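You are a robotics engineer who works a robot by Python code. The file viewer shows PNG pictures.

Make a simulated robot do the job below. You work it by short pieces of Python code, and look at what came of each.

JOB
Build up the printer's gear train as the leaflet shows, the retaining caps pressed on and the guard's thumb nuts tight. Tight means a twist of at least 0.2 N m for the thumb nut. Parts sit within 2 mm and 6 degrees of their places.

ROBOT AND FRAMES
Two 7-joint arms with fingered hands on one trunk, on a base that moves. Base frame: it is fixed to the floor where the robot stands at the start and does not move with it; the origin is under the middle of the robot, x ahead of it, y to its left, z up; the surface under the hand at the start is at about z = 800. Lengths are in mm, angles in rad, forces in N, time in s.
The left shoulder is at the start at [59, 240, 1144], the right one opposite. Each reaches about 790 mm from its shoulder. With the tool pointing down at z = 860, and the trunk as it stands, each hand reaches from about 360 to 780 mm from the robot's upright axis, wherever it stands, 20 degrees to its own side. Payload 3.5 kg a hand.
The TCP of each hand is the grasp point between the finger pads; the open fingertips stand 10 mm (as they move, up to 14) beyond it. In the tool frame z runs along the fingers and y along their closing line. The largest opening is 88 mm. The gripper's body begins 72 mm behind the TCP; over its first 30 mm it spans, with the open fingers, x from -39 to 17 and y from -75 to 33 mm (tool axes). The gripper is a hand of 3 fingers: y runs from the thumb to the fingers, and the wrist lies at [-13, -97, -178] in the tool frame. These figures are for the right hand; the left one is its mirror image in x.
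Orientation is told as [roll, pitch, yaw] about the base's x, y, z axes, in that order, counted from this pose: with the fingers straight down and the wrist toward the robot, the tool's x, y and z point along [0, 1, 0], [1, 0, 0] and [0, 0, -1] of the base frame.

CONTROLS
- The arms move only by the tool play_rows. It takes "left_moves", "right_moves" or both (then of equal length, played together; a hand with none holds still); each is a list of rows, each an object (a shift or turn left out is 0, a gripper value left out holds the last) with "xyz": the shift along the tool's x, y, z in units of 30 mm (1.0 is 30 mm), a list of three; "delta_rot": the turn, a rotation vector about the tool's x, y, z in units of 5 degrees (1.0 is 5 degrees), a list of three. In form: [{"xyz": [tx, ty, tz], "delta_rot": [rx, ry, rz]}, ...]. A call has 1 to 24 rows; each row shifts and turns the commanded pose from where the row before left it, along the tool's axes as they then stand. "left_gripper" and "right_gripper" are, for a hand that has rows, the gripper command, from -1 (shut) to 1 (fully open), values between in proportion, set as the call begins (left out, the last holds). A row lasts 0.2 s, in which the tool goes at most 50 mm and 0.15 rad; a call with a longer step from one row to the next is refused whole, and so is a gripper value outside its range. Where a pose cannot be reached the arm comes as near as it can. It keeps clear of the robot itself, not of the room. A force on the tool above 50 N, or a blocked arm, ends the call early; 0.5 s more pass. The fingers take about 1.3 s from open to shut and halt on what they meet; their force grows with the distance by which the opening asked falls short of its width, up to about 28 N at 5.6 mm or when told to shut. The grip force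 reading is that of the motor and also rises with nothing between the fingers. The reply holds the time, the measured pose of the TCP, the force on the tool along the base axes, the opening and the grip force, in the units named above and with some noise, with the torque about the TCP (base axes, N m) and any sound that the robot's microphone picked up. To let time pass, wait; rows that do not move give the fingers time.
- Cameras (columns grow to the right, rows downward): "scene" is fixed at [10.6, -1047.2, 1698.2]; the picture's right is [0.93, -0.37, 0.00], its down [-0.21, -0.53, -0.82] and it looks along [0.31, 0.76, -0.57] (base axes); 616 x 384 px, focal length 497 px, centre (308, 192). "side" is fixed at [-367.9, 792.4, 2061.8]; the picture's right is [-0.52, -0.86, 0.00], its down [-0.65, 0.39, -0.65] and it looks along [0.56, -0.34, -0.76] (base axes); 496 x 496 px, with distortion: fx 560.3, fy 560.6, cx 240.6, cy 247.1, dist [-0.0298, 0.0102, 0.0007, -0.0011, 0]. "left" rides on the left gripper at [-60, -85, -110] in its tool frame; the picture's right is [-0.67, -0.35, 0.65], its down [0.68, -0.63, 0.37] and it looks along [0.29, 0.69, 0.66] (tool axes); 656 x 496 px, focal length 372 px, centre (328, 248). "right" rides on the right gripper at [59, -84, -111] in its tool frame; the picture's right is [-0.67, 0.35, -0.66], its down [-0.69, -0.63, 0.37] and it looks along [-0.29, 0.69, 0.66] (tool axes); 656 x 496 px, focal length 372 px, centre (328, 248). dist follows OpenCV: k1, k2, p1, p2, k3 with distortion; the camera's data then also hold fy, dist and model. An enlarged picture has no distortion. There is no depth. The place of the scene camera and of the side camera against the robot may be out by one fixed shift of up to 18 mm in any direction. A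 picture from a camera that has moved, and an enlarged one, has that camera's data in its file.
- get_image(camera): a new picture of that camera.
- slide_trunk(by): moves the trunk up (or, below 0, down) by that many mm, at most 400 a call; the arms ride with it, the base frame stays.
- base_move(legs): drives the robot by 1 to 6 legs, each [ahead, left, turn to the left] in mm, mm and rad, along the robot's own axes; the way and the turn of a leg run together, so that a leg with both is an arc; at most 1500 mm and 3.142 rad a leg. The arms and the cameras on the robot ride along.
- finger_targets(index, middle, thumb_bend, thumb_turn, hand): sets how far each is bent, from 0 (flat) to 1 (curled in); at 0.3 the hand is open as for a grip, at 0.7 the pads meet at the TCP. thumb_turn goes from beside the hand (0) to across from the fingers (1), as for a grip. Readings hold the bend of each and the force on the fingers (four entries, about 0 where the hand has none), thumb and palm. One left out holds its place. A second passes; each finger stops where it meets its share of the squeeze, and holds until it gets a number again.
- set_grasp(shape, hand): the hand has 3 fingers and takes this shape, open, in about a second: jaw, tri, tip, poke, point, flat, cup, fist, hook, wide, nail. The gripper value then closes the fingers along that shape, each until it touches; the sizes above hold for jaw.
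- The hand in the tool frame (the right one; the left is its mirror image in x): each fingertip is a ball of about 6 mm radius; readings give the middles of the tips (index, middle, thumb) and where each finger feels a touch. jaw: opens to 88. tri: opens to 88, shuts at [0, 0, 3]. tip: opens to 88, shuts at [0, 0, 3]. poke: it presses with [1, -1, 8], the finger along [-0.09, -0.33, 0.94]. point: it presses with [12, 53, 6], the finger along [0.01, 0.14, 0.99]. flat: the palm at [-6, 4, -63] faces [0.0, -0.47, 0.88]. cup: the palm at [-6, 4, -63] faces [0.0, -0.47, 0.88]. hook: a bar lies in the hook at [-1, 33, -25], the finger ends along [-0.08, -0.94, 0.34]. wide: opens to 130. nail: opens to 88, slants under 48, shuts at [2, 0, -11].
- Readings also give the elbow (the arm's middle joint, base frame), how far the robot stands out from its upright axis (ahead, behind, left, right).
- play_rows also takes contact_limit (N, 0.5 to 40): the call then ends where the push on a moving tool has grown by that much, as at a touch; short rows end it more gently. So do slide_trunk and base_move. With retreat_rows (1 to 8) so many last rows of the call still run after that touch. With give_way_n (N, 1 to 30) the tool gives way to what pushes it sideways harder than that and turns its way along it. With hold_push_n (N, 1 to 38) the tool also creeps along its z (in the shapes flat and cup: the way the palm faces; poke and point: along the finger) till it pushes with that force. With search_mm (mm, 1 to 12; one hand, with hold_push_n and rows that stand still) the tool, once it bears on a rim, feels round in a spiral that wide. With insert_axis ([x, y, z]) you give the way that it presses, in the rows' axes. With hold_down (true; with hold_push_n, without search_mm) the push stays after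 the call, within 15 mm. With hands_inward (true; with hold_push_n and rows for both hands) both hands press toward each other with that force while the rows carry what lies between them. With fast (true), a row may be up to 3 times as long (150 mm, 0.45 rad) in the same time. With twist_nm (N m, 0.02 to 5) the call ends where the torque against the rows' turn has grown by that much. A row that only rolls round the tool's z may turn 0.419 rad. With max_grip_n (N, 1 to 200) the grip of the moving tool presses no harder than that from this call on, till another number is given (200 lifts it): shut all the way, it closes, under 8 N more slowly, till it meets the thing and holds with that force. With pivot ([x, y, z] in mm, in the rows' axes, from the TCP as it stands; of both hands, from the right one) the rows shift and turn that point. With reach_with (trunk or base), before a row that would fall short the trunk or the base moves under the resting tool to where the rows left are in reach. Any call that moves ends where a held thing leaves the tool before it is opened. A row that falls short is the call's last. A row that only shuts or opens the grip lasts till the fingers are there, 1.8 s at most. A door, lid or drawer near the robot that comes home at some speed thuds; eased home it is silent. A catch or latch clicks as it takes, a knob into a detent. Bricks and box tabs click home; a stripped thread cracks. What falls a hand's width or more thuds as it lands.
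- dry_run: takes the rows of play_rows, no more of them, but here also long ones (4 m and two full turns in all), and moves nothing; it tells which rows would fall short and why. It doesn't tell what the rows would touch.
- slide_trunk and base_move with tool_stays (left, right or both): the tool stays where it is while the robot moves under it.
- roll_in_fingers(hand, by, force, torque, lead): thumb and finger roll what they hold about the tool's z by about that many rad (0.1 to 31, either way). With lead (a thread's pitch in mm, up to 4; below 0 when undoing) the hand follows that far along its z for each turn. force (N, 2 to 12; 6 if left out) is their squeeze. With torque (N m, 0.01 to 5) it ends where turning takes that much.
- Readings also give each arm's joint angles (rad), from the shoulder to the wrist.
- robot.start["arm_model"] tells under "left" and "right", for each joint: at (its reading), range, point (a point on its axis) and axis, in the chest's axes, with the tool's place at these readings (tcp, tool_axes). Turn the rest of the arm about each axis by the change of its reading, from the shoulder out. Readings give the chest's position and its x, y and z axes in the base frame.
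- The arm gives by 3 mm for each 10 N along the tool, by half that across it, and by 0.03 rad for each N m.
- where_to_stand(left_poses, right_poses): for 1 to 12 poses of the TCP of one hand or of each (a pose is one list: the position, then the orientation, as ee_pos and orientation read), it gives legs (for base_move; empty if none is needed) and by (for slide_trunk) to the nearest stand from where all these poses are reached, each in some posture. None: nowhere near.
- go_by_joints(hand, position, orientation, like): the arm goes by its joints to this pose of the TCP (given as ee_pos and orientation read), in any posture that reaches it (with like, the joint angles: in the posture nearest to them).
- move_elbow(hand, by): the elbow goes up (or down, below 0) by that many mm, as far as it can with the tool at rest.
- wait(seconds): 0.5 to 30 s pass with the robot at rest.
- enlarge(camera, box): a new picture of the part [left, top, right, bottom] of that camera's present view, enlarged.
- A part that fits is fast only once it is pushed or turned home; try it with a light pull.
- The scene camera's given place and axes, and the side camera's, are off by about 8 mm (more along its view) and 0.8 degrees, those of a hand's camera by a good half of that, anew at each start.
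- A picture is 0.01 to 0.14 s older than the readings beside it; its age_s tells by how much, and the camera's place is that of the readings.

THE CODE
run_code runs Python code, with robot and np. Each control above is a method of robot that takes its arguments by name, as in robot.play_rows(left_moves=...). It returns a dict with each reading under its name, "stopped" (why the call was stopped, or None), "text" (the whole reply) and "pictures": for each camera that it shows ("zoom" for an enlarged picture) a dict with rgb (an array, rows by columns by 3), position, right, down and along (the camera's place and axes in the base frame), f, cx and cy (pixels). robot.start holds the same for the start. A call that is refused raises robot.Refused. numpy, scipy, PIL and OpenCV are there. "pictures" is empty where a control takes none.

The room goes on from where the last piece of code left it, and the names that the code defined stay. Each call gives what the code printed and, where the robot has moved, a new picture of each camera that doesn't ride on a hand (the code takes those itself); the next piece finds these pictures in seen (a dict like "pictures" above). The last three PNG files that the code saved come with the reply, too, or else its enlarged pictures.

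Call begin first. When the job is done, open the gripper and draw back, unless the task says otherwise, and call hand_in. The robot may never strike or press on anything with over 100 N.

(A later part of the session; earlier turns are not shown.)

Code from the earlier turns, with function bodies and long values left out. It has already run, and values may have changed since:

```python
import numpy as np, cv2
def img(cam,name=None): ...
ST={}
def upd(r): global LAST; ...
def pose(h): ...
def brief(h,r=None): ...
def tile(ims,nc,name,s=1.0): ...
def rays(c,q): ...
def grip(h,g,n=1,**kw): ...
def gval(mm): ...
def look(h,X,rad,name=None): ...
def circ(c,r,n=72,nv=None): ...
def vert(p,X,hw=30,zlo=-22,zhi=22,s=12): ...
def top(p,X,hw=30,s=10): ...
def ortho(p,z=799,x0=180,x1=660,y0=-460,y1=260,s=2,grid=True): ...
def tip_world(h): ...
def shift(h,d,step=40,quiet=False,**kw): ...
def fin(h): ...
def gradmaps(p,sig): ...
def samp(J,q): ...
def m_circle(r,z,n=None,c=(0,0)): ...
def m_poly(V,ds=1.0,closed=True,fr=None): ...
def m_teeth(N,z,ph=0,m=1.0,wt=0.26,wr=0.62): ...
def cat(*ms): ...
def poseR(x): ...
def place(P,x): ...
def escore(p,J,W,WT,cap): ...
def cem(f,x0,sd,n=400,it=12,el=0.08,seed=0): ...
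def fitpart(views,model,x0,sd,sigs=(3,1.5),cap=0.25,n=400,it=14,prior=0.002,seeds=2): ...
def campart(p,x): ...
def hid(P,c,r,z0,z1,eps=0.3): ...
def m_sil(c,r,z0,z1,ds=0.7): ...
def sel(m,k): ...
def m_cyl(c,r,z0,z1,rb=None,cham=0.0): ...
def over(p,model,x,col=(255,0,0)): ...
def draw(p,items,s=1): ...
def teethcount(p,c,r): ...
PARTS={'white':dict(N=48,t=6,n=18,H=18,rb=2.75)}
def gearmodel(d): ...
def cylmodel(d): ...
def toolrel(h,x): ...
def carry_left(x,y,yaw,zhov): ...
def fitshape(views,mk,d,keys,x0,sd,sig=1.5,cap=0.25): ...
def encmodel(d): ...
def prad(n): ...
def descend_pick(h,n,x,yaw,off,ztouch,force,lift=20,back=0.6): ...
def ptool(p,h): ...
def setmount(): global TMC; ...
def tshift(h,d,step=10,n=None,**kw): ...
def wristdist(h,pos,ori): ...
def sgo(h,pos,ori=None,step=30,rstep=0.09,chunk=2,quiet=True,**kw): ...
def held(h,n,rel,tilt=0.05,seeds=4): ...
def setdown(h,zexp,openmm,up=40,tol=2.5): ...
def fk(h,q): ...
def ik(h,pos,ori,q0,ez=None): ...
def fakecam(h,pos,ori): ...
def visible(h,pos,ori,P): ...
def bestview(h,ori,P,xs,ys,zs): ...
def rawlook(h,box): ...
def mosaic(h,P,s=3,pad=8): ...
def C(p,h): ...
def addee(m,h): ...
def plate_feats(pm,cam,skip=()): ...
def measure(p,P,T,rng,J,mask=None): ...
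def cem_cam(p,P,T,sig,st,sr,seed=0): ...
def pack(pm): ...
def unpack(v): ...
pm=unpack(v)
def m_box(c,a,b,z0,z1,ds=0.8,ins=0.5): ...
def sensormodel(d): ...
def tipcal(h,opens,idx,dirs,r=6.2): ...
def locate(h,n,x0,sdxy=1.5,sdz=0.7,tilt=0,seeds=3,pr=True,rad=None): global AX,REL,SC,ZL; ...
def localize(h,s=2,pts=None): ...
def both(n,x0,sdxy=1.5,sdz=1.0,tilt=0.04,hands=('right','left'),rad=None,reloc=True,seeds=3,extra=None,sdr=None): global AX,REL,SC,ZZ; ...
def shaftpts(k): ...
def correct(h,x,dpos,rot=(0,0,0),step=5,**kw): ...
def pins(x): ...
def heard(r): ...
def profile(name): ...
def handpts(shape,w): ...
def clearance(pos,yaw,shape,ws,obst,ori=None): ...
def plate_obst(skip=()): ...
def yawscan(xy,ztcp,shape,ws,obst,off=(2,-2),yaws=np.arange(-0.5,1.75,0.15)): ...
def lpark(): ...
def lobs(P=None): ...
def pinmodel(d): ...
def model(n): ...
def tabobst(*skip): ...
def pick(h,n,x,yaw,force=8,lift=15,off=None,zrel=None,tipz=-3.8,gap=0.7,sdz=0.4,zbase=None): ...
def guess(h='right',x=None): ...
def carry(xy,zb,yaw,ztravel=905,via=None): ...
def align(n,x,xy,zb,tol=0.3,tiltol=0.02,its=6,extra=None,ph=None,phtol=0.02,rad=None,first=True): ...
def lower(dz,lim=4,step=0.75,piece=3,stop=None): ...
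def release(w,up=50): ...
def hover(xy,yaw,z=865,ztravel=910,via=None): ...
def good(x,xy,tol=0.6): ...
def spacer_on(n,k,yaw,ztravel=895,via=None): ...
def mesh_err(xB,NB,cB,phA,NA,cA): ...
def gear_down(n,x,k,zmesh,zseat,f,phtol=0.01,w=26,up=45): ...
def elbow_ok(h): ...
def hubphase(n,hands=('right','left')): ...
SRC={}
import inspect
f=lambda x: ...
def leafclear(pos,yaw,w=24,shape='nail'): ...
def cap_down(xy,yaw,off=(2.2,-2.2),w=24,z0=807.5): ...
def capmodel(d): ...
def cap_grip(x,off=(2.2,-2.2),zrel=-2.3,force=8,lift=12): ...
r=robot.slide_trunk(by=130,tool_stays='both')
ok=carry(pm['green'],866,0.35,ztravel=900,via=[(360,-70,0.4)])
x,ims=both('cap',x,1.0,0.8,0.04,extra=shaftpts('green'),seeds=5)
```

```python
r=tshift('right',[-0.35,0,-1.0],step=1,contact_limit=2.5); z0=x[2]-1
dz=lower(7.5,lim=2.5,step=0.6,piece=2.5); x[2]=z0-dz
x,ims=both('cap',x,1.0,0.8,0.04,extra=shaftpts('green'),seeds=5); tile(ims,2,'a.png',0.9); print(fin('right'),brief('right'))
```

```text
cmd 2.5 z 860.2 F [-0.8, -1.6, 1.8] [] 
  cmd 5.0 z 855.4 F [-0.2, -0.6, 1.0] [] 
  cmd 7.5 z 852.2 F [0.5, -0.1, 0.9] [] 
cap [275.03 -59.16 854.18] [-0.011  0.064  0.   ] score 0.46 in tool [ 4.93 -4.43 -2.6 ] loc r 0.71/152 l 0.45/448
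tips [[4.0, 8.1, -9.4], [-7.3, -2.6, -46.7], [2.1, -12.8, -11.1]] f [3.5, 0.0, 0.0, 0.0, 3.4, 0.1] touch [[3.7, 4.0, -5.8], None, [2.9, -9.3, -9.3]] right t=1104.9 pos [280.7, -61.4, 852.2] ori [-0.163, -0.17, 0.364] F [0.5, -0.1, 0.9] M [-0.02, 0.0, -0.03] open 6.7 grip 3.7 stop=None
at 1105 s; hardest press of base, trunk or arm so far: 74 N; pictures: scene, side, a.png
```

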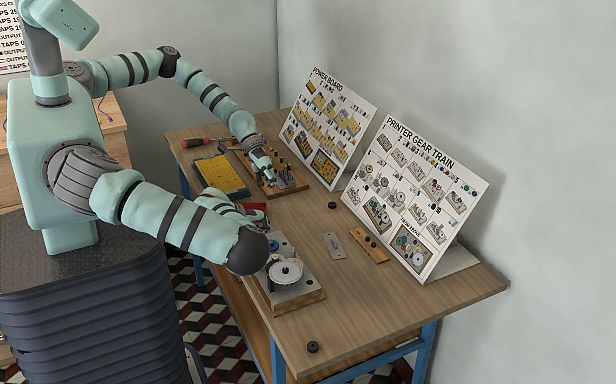

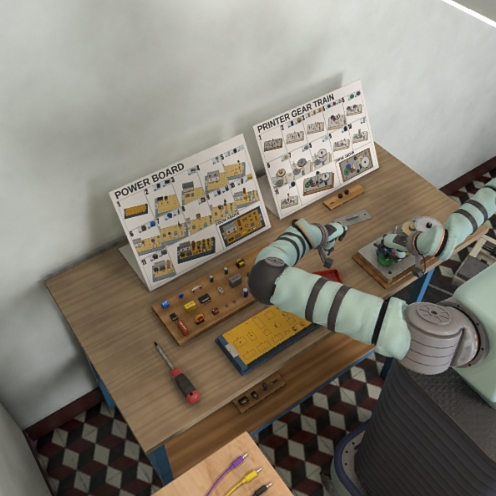

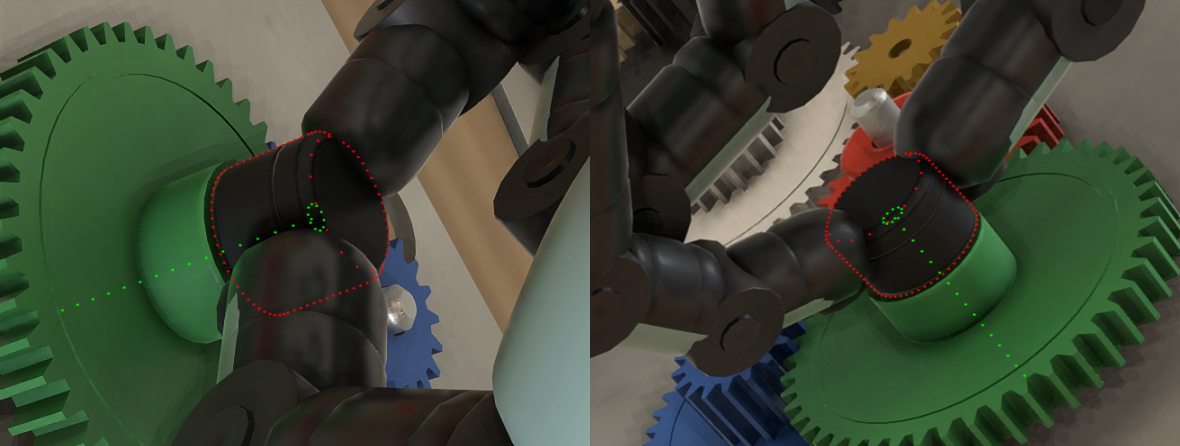

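```python
print(release(22,45))
p=pose('right')[0]; sgo('right',[p[0],p[1],905],[0,0,0.5],chunk=4)
x,ims=both('cap',[*pm['green'],854,0,0,0],0.5,0.7,0.02,seeds=4)
r=robot.set_grasp(shape='poke',hand='right'); upd(r); print(r['text'])
p=img('right'); tile(ims+[np.asarray(p['rgb']),np.asarray(img('left')['rgb'])],2,'a.png',0.8)
```

```text
True
cap [275.34 -58.75 854.32] [-0.001  0.01   0.   ] score 0.72 in tool [ 6.08 -3.95 50.8 ] loc r 0.74/152 l 0.49/448
time: 1112.5
left_ee_pos: [345.3, 75.4, 912.7]
left_orientation: [-0.001, -0.296, -1.302]
left_wrist_force: [-0.2, -0.5, 0.2]
left_moment: [0.01, 0.03, 0.02]
left_opening: 25.9
left_grasp_force: 0.0
left_shape: nail
left_bend: [0.7, 0.93, 0.5, 1.0]
left_finger forces: [0.1, 0.0, 0.0, 0.1, 0.1, 0.0]
left_fingertips: [[-1.0, 19.0, -11.0], [6.8, -3.0, -39.9], [-2.2, -18.4, -10.2]]
left_joint angles: [1.424, 0.841, -1.693, 1.607, -0.71, 0.325, 1.899]
left_elbow: [158.9, 415.5, 1192.9]
right_ee_pos: [281.2, -61.7, 905.2]
right_orientation: [-0.001, 0.0, 0.501]
right_wrist_force: [0.2, -0.6, 0.0]
right_moment: [0.0, 0.01, 0.04]
right_opening: 0.1
right_grasp_force: 0.2
right_shape: poke
right_bend: [0.65, 0.91, 1.0, 0.92]
right_finger forces: [0.0, 0.0, 0.0, 0.0, 0.1, 0.1]
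right_fingertips: [[0.8, 6.8, 3.7], [-7.5, -3.0, -37.6], [9.8, 1.9, -32.1]]
right_joint angles: [1.182, 1.028, -1.443, 2.224, 0.916, -1.257, 1.635]
right_elbow: [164.1, -394.2, 1165.2]
trunk travel left (down, up): [-281.0, 173.0]
robot x, y, heading: [-141.0, 16.2, 0.062]
stands out: [523.0, 249.0, 448.0, 502.0]
chest position: [-141.5, 20.9, 1205.9]
chest axes: [[0.9944, 0.0648, -0.0837], [-0.065, 0.9979, 0.0002], [0.0835, 0.0053, 0.9965]]
hardest press of base, trunk or arm so far: 74 N
stops so far: 1
at 1113 s; hardest press of base, trunk or arm so far: 74 N; pictures: scene, side, a.png
```

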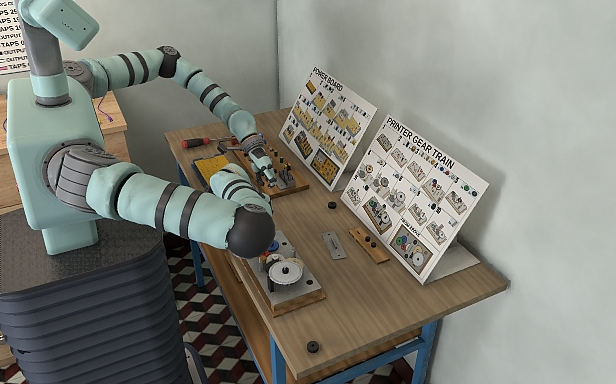

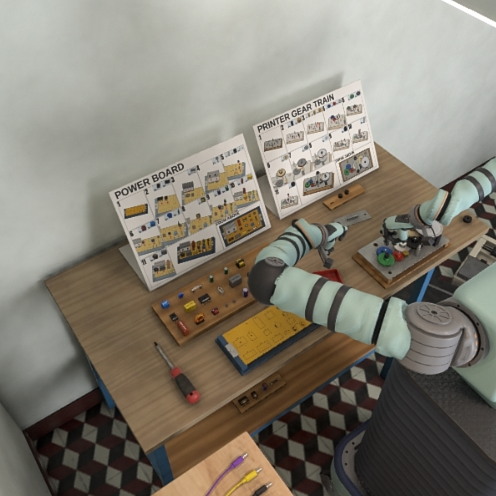

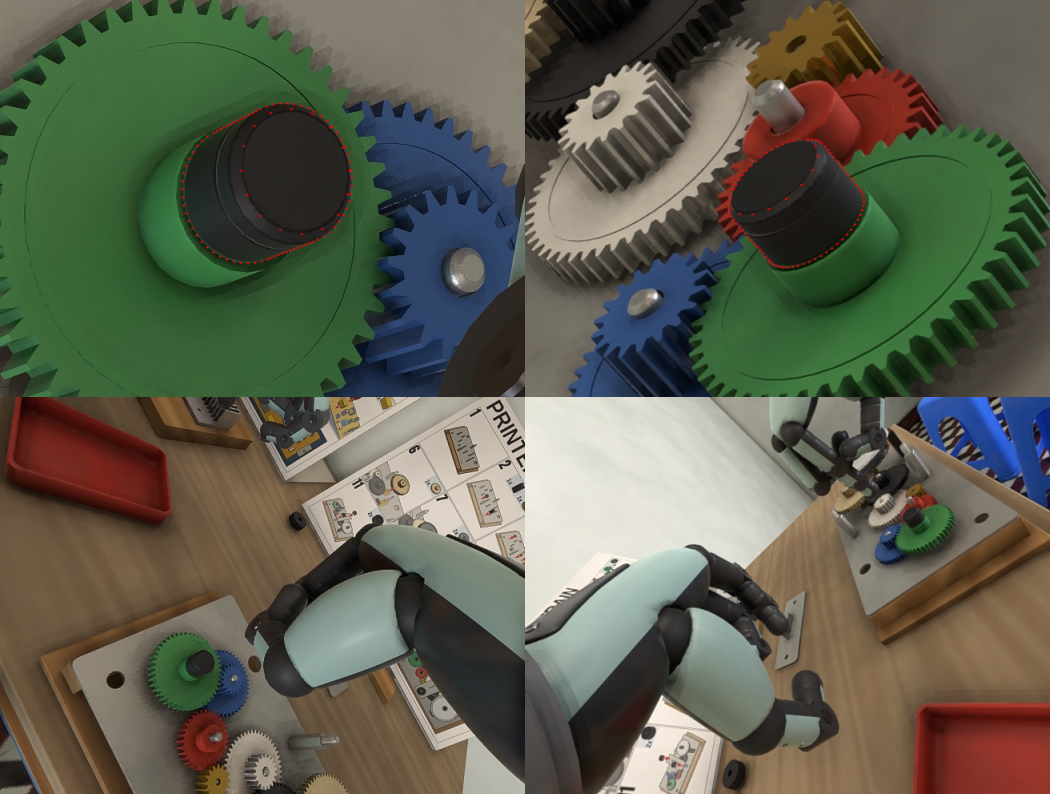

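```python
upd(robot.wait(seconds=1)); print(fin('right'))
def poke_over(k,ztop,gap=4,off=None):
    # put the fingertip's ball over the cap, by the cap's place in the tool frame (REL)
    p,R=pose('right'); tip=np.array(ST['right_fingertips'][0]) if off is None else np.array(off)
    capx=p+R@REL+[0,0,9.9]; tg=capx+[0,0,6.5+gap]-R@tip
    return sgo('right',[tg[0],tg[1],p[2]],None,chunk=5,step=8) and sgo('right',tg,None,chunk=8,step=6,contact_limit=3)
x,ims=both('cap',[*pm['green'],854.3,0,0,0],0.5,0.5,0.0,seeds=3)
print(poke_over('green',864.2),brief('right'),fin('right'))
x,ims=both('cap',[*pm['green'],854.3,0,0,0],0.5,0.5,0.0,seeds=3,rad=24); tile(ims,2,'a.png',0.9)
```

```text
tips [[1.9, -0.3, 2.1], [-7.5, -3.0, -40.3], [5.2, -1.5, -34.8]] f [0.1, 0.0, 0.1, 0.1, 0.0, 0.0] touch None
cap [275.39 -58.73 854.36] [0. 0. 0.] score 0.72 in tool [ 5.94 -4.01 50.75] loc r 0.75/152 l 0.47/448
True right t=1115.6 pos [279.4, -59.5, 876.7] ori [0.0, -0.001, 0.502] F [0.9, -0.1, -0.4] M [0.02, 0.02, 0.02] open 0.1 grip 0.1 stop=None tips [[1.9, -0.3, 2.1], [-7.5, -3.0, -40.3], [5.2, -1.5, -34.8]] f [0.1, 0.0, 0.0, 0.0, 0.0, 0.0] touch None
cap [275.4  -58.72 854.41] [0. 0. 0.] score 0.67 in tool [ 3.96 -2.38 22.34] loc r 0.74/149 l 0.44/448
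at 1116 s; hardest press of base, trunk or arm so far: 74 N; pictures: scene, side, a.png
```

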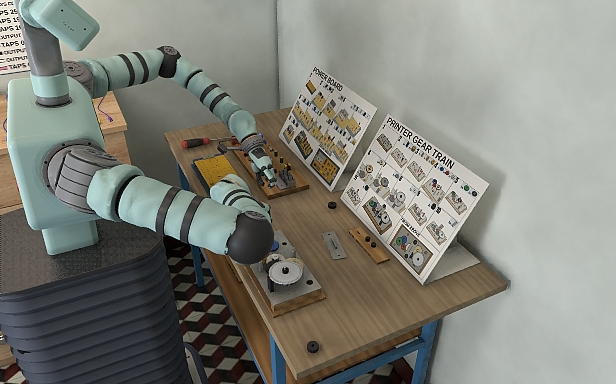

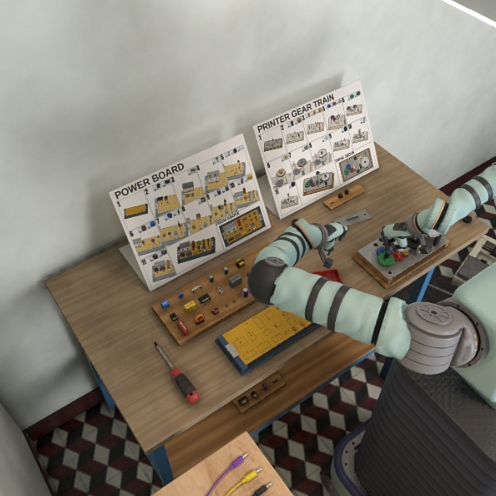

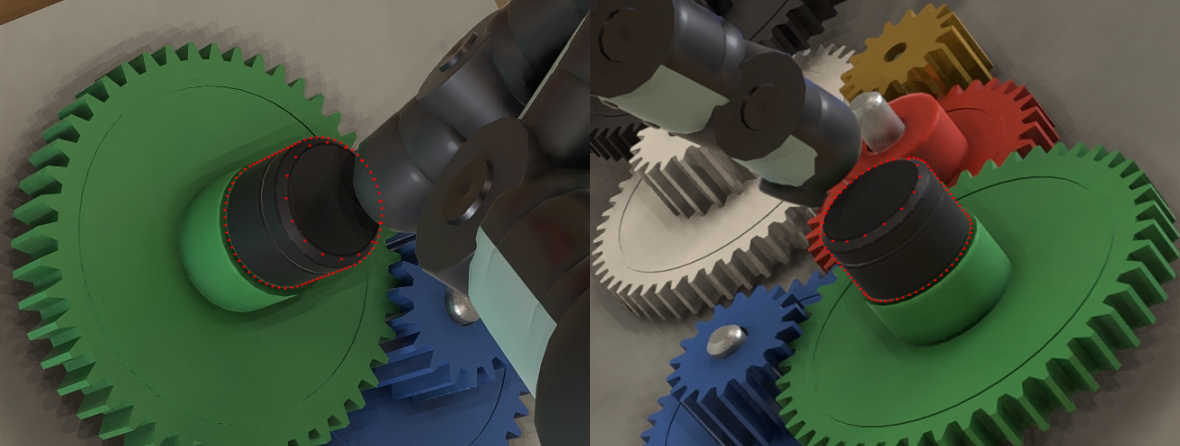

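```python
def poke_center(x,want=(1.7,0.3),n=3):
    for i in range(n):
        e=np.r_[REL[:2]-want,0]
        if np.hypot(*e[:2])<0.8: break
        tshift('right',pose('right')[1]@e*0.85,step=3,contact_limit=3)
        x,ims=both('cap',x,0.4,0.4,0.0,seeds=2,rad=24)
    return x
def press(fmax=22,dmax=16,step=0.5,piece=1.5):
    r=tshift('right',[0,0,-7],step=0.8,contact_limit=3); print('touch',ST['right_ee_pos'],ST['right_wrist_force'],heard(r),fin('right'))
    d=0; H=[]
    while d<dmax:
        r=tshift('right',[0,0,-piece],step=step,contact_limit=15); d+=piece; H+=heard(r)
        print(' %.1f'%d,ST['right_ee_pos'],ST['right_wrist_force'],heard(r),ST['right_fingertips'][0],ST['right_touch'][0] if ST.get('right_touch') else None)
        if ST['right_wrist_force'][2]>fmax: break
    return H
x=poke_center(x)
H=press(14); print(H)
x,ims=both('cap',x,0.4,0.6,0.01,seeds=3,rad=24); tile(ims,2,'a.png',0.9)
```

```text
cap [275.36 -58.76 854.05] [0. 0. 0.] score 0.55 in tool [ 2.01 -0.23 22.47] loc r 0.73/151 l 0.44/448
touch [273.8, -59.1, 873.2] [-0.1, -1.0, 3.6] [] tips [[1.6, 0.0, 3.5], [-7.5, -3.0, -40.3], [5.2, -1.5, -34.8]] f [2.6, 0.1, 0.0, 0.0, 0.0, 0.0] touch [[4.1, 2.9, 9.5], None, None]
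 1.5 [275.5, -59.5, 873.4] [0.3, 1.0, 2.7] [] [1.6, 0.0, 3.5] [4.4, 4.4, 9.2]
 3.0 [275.7, -59.2, 873.2] [0.6, 0.4, 9.2] [] [1.6, 0.0, 3.5] [4.0, 3.1, 8.2]
 4.5 [275.7, -59.1, 873.3] [1.3, 0.4, 10.7] [] [1.6, 0.0, 3.5] [3.6, 2.8, 9.0]
 6.0 [276.1, -57.1, 872.6] [1.4, 0.9, 14.6] [] [1.6, -1.4, 1.9] [4.1, 2.0, 8.5]
[]
cap [275.13 -58.62 853.72] [-0.006  0.011  0.   ] score 0.45 in tool [ 1.1  -0.85 18.22] loc r 0.74/149 l 0.41/448
at 1123 s; hardest press of base, trunk or arm so far: 74 N; pictures: scene, side, a.png
```

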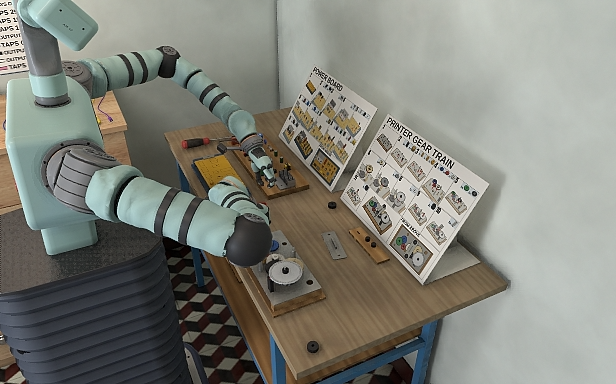

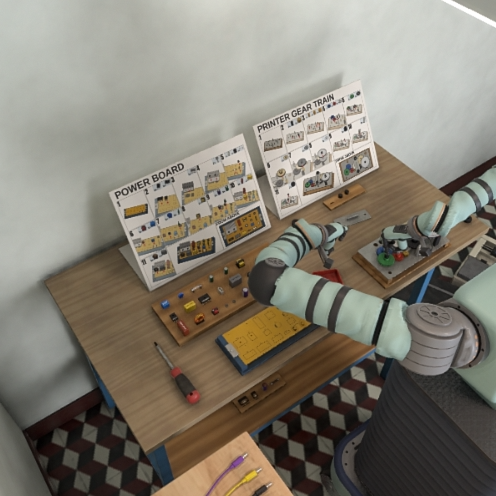

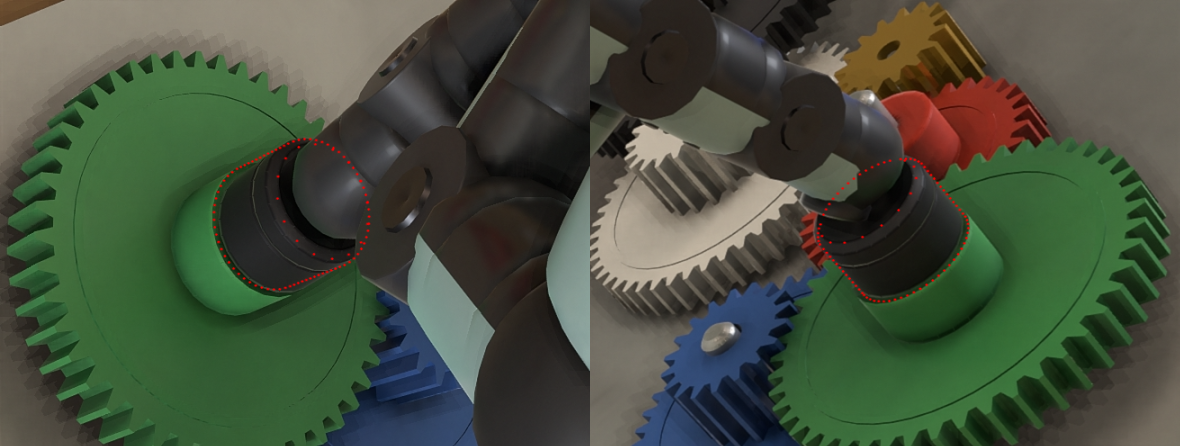

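```python
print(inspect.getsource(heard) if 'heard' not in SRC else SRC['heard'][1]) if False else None
for i in range(8):
    r=tshift('right',[0,0,-1.2],step=0.5,contact_limit=15)
    print(ST['right_ee_pos'],ST['right_wrist_force'],heard(r),[l for l in r['text'].split('\n') if 'hear' in l or 'sound' in l],ST['right_fingertips'][0],ST['right_touch'][0])
    if heard(r) or ST['right_wrist_force'][2]>27: break
x,ims=both('cap',x,0.4,0.6,0.01,seeds=3,rad=24); tile(ims,2,'a.png',0.9)
```

```text
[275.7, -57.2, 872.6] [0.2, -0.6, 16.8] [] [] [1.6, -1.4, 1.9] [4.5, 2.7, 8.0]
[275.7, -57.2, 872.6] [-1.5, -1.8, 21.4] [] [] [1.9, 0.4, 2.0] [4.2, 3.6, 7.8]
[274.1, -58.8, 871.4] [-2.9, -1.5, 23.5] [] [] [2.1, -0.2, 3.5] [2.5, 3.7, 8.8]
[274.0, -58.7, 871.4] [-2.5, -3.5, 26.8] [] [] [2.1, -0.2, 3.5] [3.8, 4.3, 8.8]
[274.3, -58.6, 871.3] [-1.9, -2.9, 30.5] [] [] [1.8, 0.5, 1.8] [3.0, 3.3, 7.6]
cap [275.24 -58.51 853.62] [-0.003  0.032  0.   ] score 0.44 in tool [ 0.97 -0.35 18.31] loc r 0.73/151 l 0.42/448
at 1128 s; hardest press of base, trunk or arm so far: 74 N; pictures: scene, side, a.png
```

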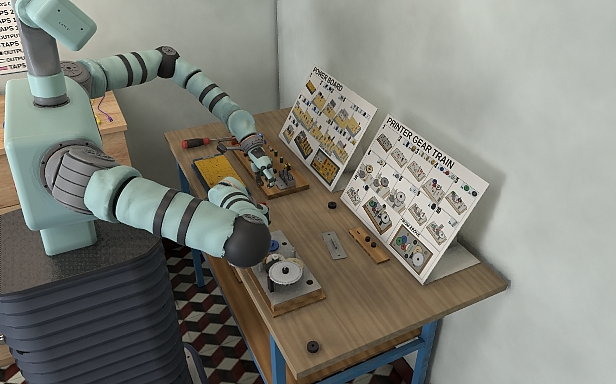

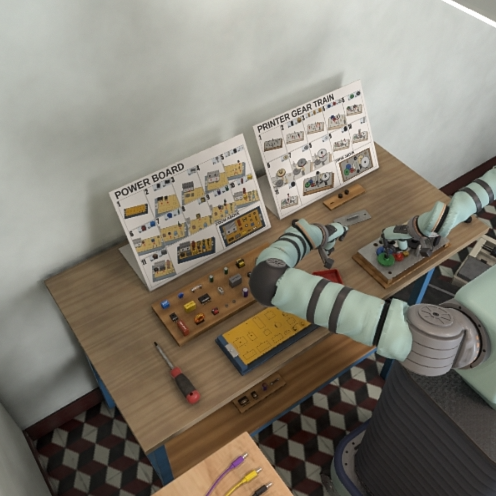

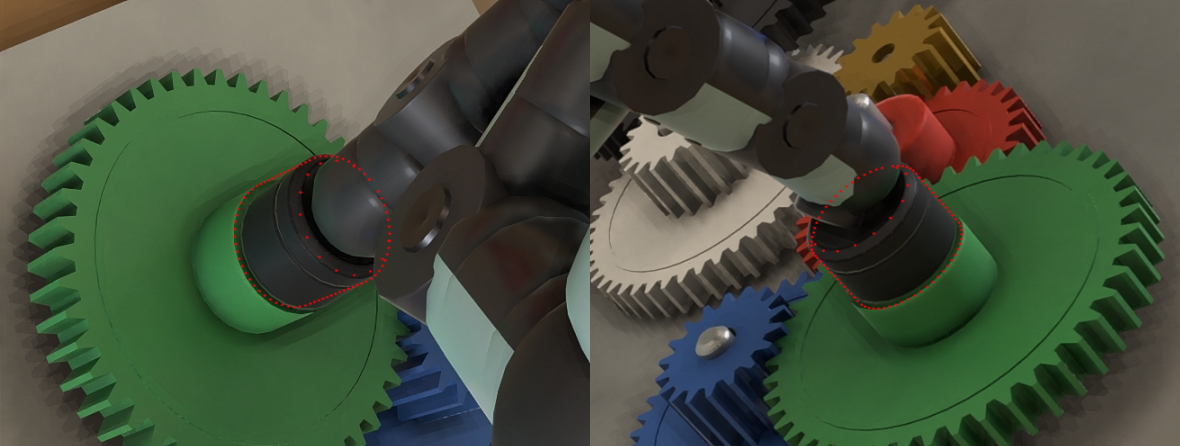

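```python
r=tshift('right',[0,0,14],step=3); print(heard(r)); r=tshift('right',[0,0,30],step=8); print(heard(r))
x,ims=both('cap',[*pm['green'],854,0,0,0],0.4,0.6,0.01,seeds=4)
upd(robot.set_grasp(shape='nail',hand='right')); grip('right',gval(24),6); print(fin('right'))
def regrip_over(n,x,off=(2.2,-2.2),zrel=-2.0,ups=(14,3,0,0,0,0)):
    for i,up in enumerate(ups):
        e=REL-[off[0],off[1],zrel+up]
        if up==0 and abs(e[0])<0.5 and abs(e[1])<0.9 and abs(e[2])<0.7: break
        r=tshift('right',pose('right')[1]@(e*(0.65 if np.abs(e).max()<1.3 else 1)),step=4,contact_limit=3)
        if r['stopped']: print('touch',brief('right'),fin('right')); return None,[]
        x1,ims=both(n,x,0.3,0.3,0.0,seeds=2)
    return x1,ims
x,im2=regrip_over('cap',x); tile(ims+im2,2,'a.png',0.8); print(brief('right'),fin('right'))
```

```text
[]
[]
cap [275.42 -58.96 854.36] [-0.002  0.005  0.   ] score 0.72 in tool [ 1.32  0.16 49.87] loc r 0.75/150 l 0.47/448
tips [[1.9, 17.7, -10.8], [-7.8, -2.7, -39.1], [0.8, -18.3, -11.4]] f [0.0, 0.0, 0.0, 0.1, 0.1, 0.0] touch None
cap [275.47 -58.99 854.36] [-0.002  0.005  0.   ] score 0.66 in tool [ 2.01 -1.8  11.48] loc r 0.71/150 l 0.40/448
cap [275.49 -58.92 854.34] [-0.002  0.005  0.   ] score 0.65 in tool [ 1.5  -1.94  1.36] loc r 0.72/150 l 0.40/448
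cap [275.53 -58.94 854.31] [-0.002  0.005  0.   ] score 0.66 in tool [ 1.98 -2.89 -2.14] loc r 0.72/149 l 0.38/448
right t=1138.7 pos [278.2, -58.6, 852.4] ori [0.001, 0.0, 0.5] F [1.2, -0.6, -0.7] M [-0.07, 0.0, -0.01] open 24.4 grip 0.1 stop=None tips [[1.9, 17.7, -10.8], [-7.8, -2.7, -39.1], [0.8, -18.3, -11.4]] f [0.0, 0.0, 0.0, 0.0, 0.0, 0.0] touch None
at 1139 s; hardest press of base, trunk or arm so far: 74 N; pictures: scene, side, a.png
```

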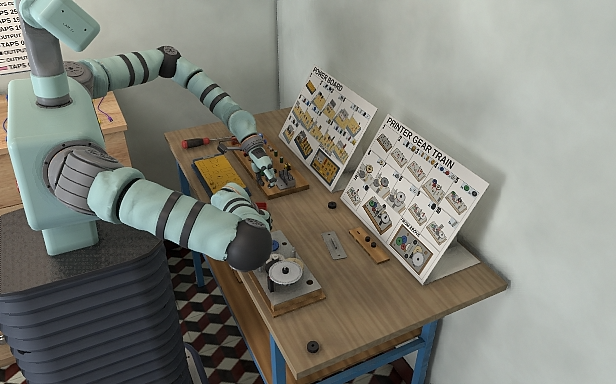

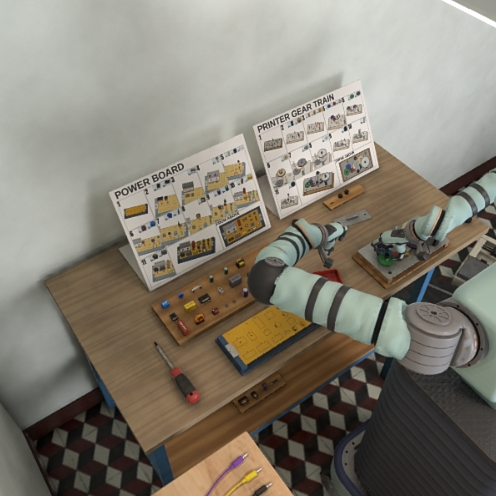

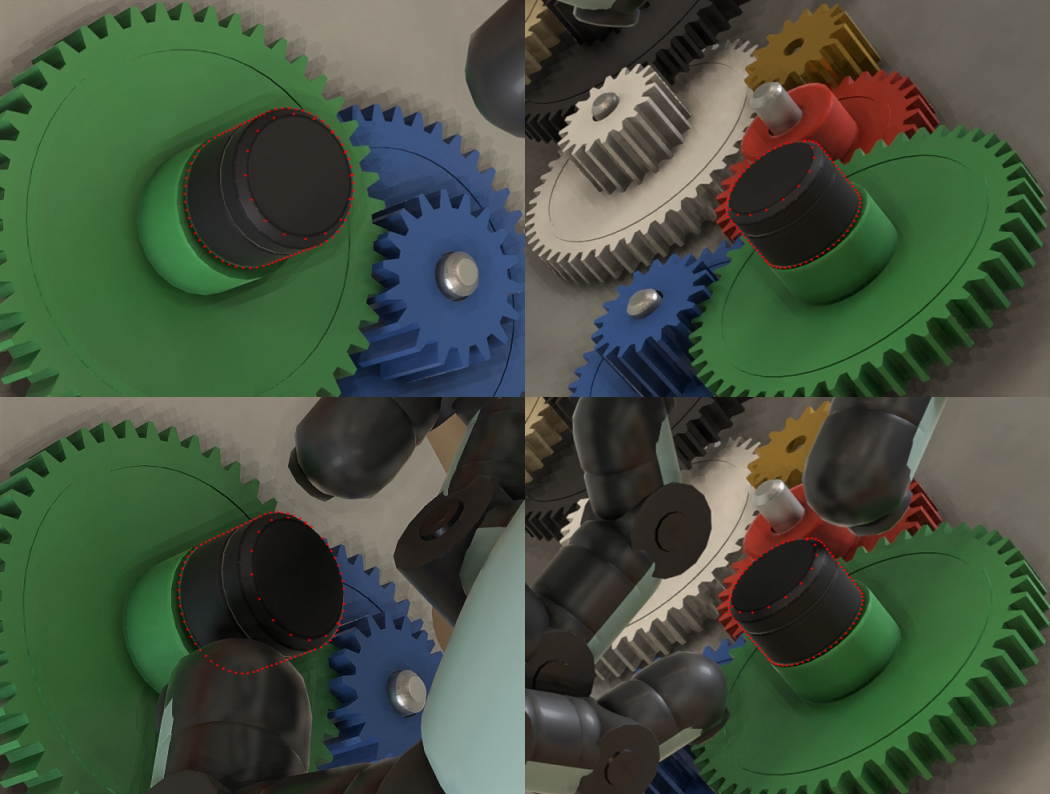

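```python
def pulltest(n,x,force=8,lim=3.0,d=3.0):
    grip('right',-1,8,max_grip_n=force); upd(robot.wait(seconds=0.5)); print('gripped F',ST['right_wrist_force'],fin('right'))
    z0=pose('right')[0][2]
    for i in range(int(d/0.75)):
        r=tshift('right',[0,0,0.75],step=0.4); upd(robot.wait(seconds=0.5))
        print('  up',ST['right_ee_pos'],ST['right_wrist_force'],heard(r))
        if ST['right_wrist_force'][2]<-lim: break
    x1,ims=both(n,x+[0,0,1,0,0,0],0.4,1.2,0.02,seeds=4)
    return x1,ims,(i+1)*0.75
x1,ims,up=pulltest('cap',x); tile(ims,2,'a.png',0.9); print(fin('right'))
```

```text
gripped F [0.0, 0.7, 0.7] tips [[2.9, 9.4, -10.6], [-7.2, -2.0, -48.6], [1.7, -13.6, -11.9]] f [7.1, 0.1, 0.0, 0.0, 6.6, 0.0] touch [[1.4, 5.8, -8.8], None, [2.1, -8.1, -11.7]]
  up [277.4, -58.8, 852.7] [0.4, 0.4, 0.0] []
  up [277.5, -60.2, 853.7] [-0.6, 0.3, -0.4] []
  up [277.5, -60.2, 853.7] [-0.1, 0.4, 1.2] []
  up [277.5, -60.0, 854.2] [-0.9, -0.6, -0.4] []
cap [275.48 -59.22 854.79] [-0.014  0.005  0.   ] score 0.37 in tool [ 2.29 -2.79 -0.73] loc r 0.73/150 l 0.38/448
tips [[2.9, 9.4, -10.6], [-7.2, -2.0, -48.6], [1.7, -13.6, -11.9]] f [5.9, 0.0, 0.0, 0.0, 6.3, 0.0] touch [[1.3, 5.6, -8.0], None, [1.9, -8.8, -8.9]]
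at 1146 s; hardest press of base, trunk or arm so far: 74 N; pictures: scene, side, a.png
```

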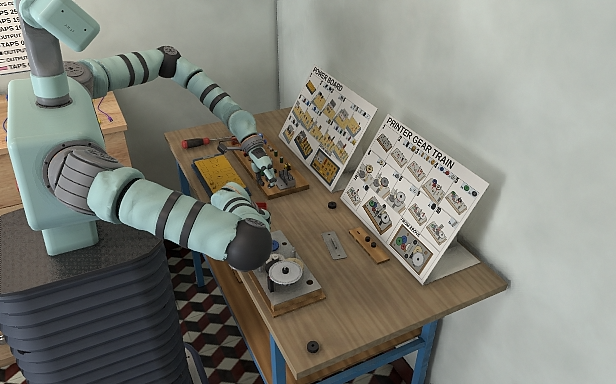

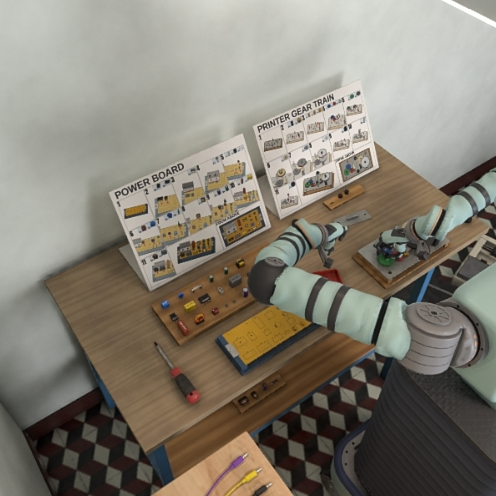

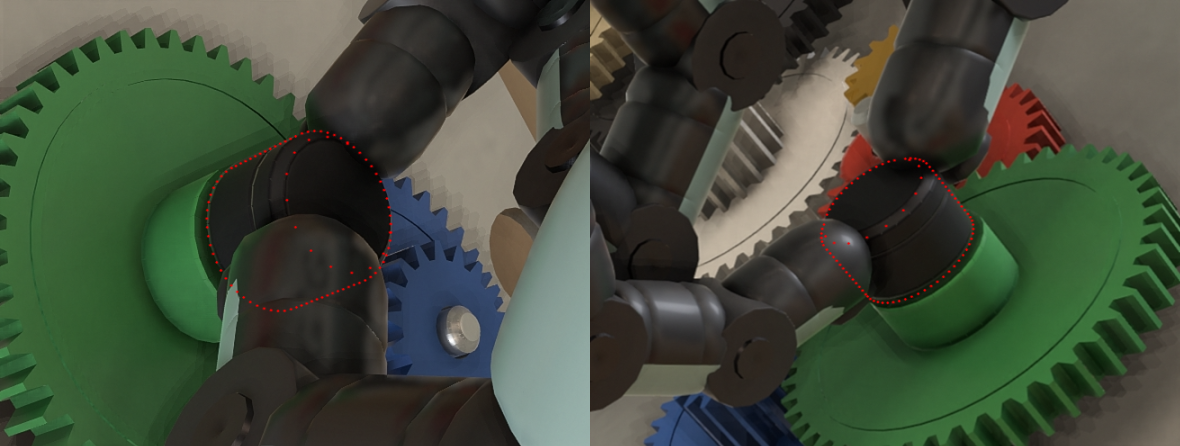

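```python
za=look('left',[*pm['green'],858],12)
for i in range(3):
    r=tshift('right',[0,0,0.7],step=0.4); upd(robot.wait(seconds=0.6)); print(ST['right_ee_pos'],ST['right_wrist_force'],heard(r),fin('right'))
zb=look('left',[*pm['green'],858],12)
tile([np.asarray(za['rgb']),np.asarray(zb['rgb'])],2,'a.png',1)
```

```text
[277.6, -59.7, 854.7] [0.1, -1.3, -0.5] [] tips [[2.4, 7.8, -10.0], [-7.2, -2.0, -48.6], [2.3, -13.6, -10.9]] f [6.5, 0.0, 0.1, 0.1, 6.4, 0.1] touch [[2.0, 4.6, -7.0], None, [1.0, -9.7, -7.0]]
[277.4, -59.6, 856.9] [0.7, -0.3, 0.6] [] tips [[2.4, 7.8, -10.0], [-7.2, -2.0, -48.6], [2.3, -13.6, -10.9]] f [6.5, 0.0, 0.0, 0.1, 6.7, 0.0] touch [[0.8, 4.3, -7.1], None, [1.2, -8.8, -6.5]]
[277.4, -59.6, 856.9] [0.2, 0.1, 0.0] [] tips [[2.1, 7.4, -11.1], [-7.2, -2.0, -48.6], [2.3, -13.6, -10.9]] f [6.5, 0.0, 0.0, 0.1, 6.8, 0.0] touch [[1.7, 4.0, -7.2], None, [1.6, -8.6, -7.3]]
at 1150 s; hardest press of base, trunk or arm so far: 74 N; pictures: scene, side, a.png
```

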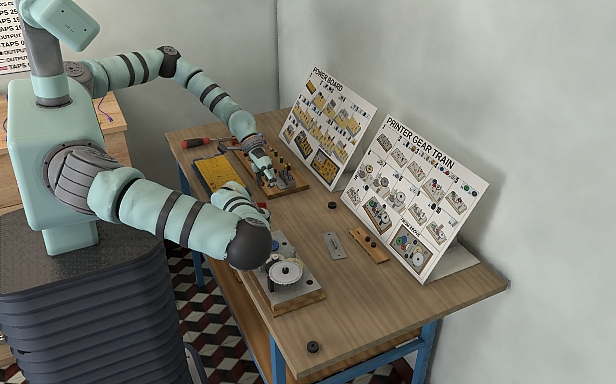

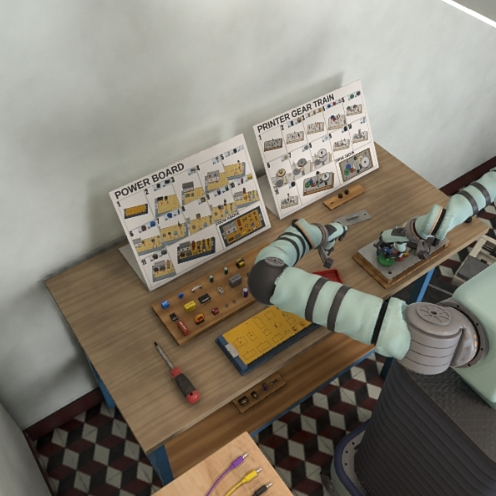

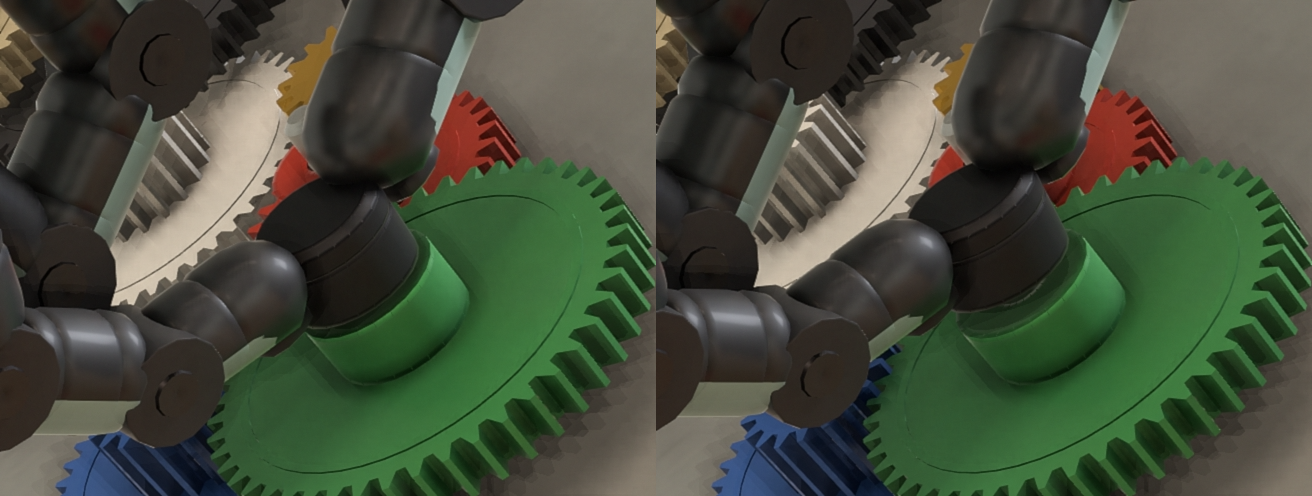

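```python
for i in range(10):
    r=tshift('right',[0,0,-1.2],step=0.5,contact_limit=15)
    print(ST['right_ee_pos'],ST['right_wrist_force'],heard(r),fin('right'))
    if heard(r) or ST['right_wrist_force'][2]>10 or ST['right_ee_pos'][2]<850.6: break
zb=look('left',[*pm['green'],858],12); za=look('right',[*pm['green'],858],16)
tile([np.asarray(za['rgb']),np.asarray(zb['rgb'])],2,'a.png',1)
```

```text
[277.5, -60.0, 856.8] [1.6, 0.8, -0.3] [] tips [[2.1, 7.4, -11.1], [-7.2, -2.0, -48.6], [2.3, -13.6, -10.9]] f [7.7, 0.0, 0.0, 0.1, 6.3, 0.0] touch [[2.4, 4.1, -7.3], None, [1.5, -9.4, -7.0]]
[279.2, -59.0, 853.8] [0.4, 0.7, 0.6] [] tips [[2.1, 7.4, -11.1], [-7.2, -2.0, -48.6], [2.3, -13.6, -10.9]] f [6.7, 0.0, 0.1, 0.1, 5.3, 0.0] touch [[2.3, 4.6, -6.6], None, [2.3, -8.5, -7.7]]
[279.3, -59.1, 853.5] [0.6, 1.9, 3.3] [] tips [[2.1, 7.4, -11.1], [-7.2, -2.0, -48.6], [2.3, -12.4, -12.2]] f [8.4, 0.0, 0.0, 0.0, 7.3, 0.1] touch [[2.2, 4.5, -8.3], None, [1.5, -8.6, -8.1]]
[279.3, -59.1, 853.5] [0.8, 1.7, 3.1] [] tips [[2.1, 7.4, -11.1], [-7.2, -2.0, -48.6], [2.3, -12.4, -12.2]] f [8.4, 0.1, 0.0, 0.0, 7.4, 0.0] touch [[1.5, 4.3, -7.4], None, [2.3, -9.3, -7.9]]
[278.5, -59.5, 853.2] [1.9, 0.1, 6.1] [] tips [[2.1, 7.4, -11.1], [-7.2, -2.0, -48.6], [2.3, -12.4, -12.2]] f [9.4, 0.0, 0.0, 0.0, 8.1, 0.0] touch [[2.9, 4.1, -7.9], None, [2.5, -8.6, -7.7]]
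[279.6, -59.1, 853.2] [0.2, -2.2, 8.7] [] tips [[2.1, 7.4, -11.1], [-7.2, -2.0, -48.6], [2.3, -12.4, -12.2]] f [8.0, 0.1, 0.1, 0.0, 10.8, 0.1] touch [[2.2, 4.2, -7.9], None, [2.2, -8.4, -8.8]]
[279.7, -59.0, 852.7] [-0.1, -2.1, 10.2] [] tips [[2.1, 7.4, -11.1], [-7.2, -2.0, -48.6], [2.3, -12.4, -12.2]] f [8.0, 0.1, 0.1, 0.1, 12.3, 0.0] touch [[2.2, 3.3, -7.6], None, [2.0, -9.4, -8.9]]
at 1156 s; hardest press of base, trunk or arm so far: 74 N; pictures: scene, side, a.png
```

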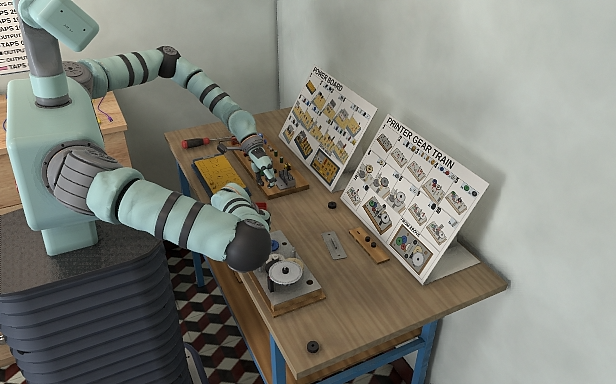

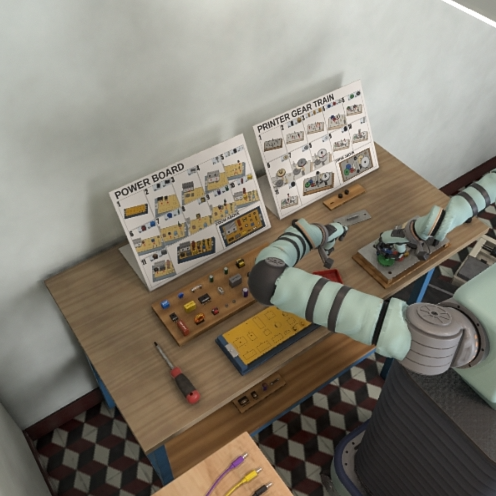

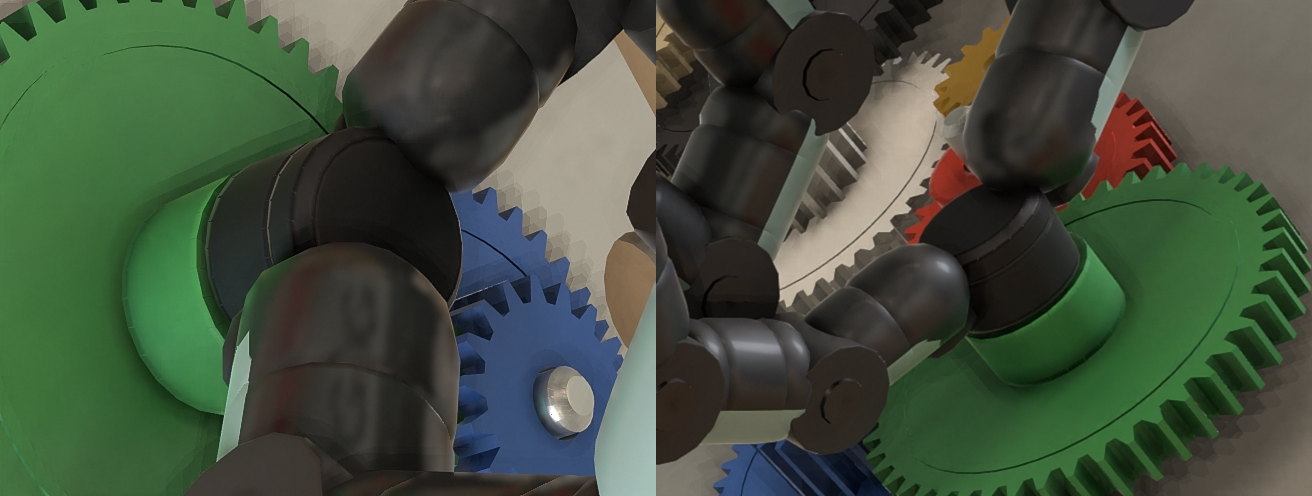

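```python
for i in range(6):
    r=tshift('right',[0,0,-1.2],step=0.5,contact_limit=15)
    print(ST['right_ee_pos'],ST['right_wrist_force'],heard(r),fin('right'))
    if heard(r) or ST['right_wrist_force'][2]>20 or ST['right_ee_pos'][2]<850.6: break
print(r['text'])
zb=look('left',[*pm['green'],858],12); za=look('right',[*pm['green'],858],16)
tile([np.asarray(za['rgb']),np.asarray(zb['rgb'])],2,'a.png',1)
```

```text
[279.5, -59.0, 852.8] [0.0, -0.6, 9.8] [] tips [[2.1, 7.4, -11.1], [-7.2, -2.0, -48.6], [2.5, -13.1, -13.2]] f [8.6, 0.1, 0.0, 0.0, 11.4, 0.0] touch [[3.2, 4.2, -8.8], None, [1.4, -8.8, -9.9]]
[278.6, -59.0, 850.7] [3.1, -0.8, 7.5] ['heard: snap'] tips [[2.8, 8.9, -11.1], [-7.2, -2.0, -48.6], [2.7, -12.4, -11.4]] f [9.8, 0.0, 0.0, 0.0, 7.4, 0.1] touch [[2.1, 4.3, -9.0], None, [1.9, -8.3, -10.8]]
time: 1157.8
left_ee_pos: [345.4, 75.0, 911.6]
left_orientation: [-0.003, -0.296, -1.301]
left_wrist_force: [-0.2, -0.4, -0.6]
left_moment: [0.0, 0.0, 0.0]
left_opening: 25.9
left_grasp_force: 0.0
left_shape: nail
left_bend: [0.7, 0.93, 0.5, 1.0]
left_finger forces: [0.0, 0.0, 0.0, 0.1, 0.1, 0.0]
left_fingertips: [[-1.0, 19.0, -11.0], [6.8, -3.0, -39.9], [-2.2, -18.4, -10.2]]
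left_joint angles: [1.429, 0.843, -1.695, 1.611, -0.71, 0.325, 1.902]
left_elbow: [157.6, 417.8, 1192.6]
right_ee_pos: [278.6, -59.0, 850.7]
right_orientation: [-0.001, -0.002, 0.501]
right_wrist_force: [3.1, -0.8, 7.5]
right_moment: [0.06, 0.02, -0.02]
right_opening: 9.4
right_grasp_force: 7.8
right_shape: nail
right_bend: [0.74, 1.0, 0.5, 1.0]
right_finger forces: [9.8, 0.0, 0.0, 0.0, 7.4, 0.1]
right_fingertips: [[2.8, 8.9, -11.1], [-7.2, -2.0, -48.6], [2.7, -12.4, -11.4]]
right_touch: [[2.1, 4.3, -9.0], -, [1.9, -8.3, -10.8]]
right_joint angles: [1.072, 0.956, -1.484, 2.124, 0.745, -1.194, 1.635]
right_elbow: [158.2, -384.5, 1123.4]
right joints allow a turn about the tool's z of: [1.047, -1.047]
trunk travel left (down, up): [-281.0, 173.0]
robot x, y, heading: [-141.0, 16.2, 0.062]
stands out: [523.0, 249.0, 449.0, 495.0]
chest position: [-142.1, 22.9, 1205.1]
chest axes: [[0.9943, 0.0648, -0.0847], [-0.0651, 0.9979, -0.0001], [0.0845, 0.0056, 0.9964]]
heard: snap
hardest press of base, trunk or arm so far: 74 N
stops so far: 1
at 1158 s; hardest press of base, trunk or arm so far: 74 N; pictures: scene, side, a.png
```

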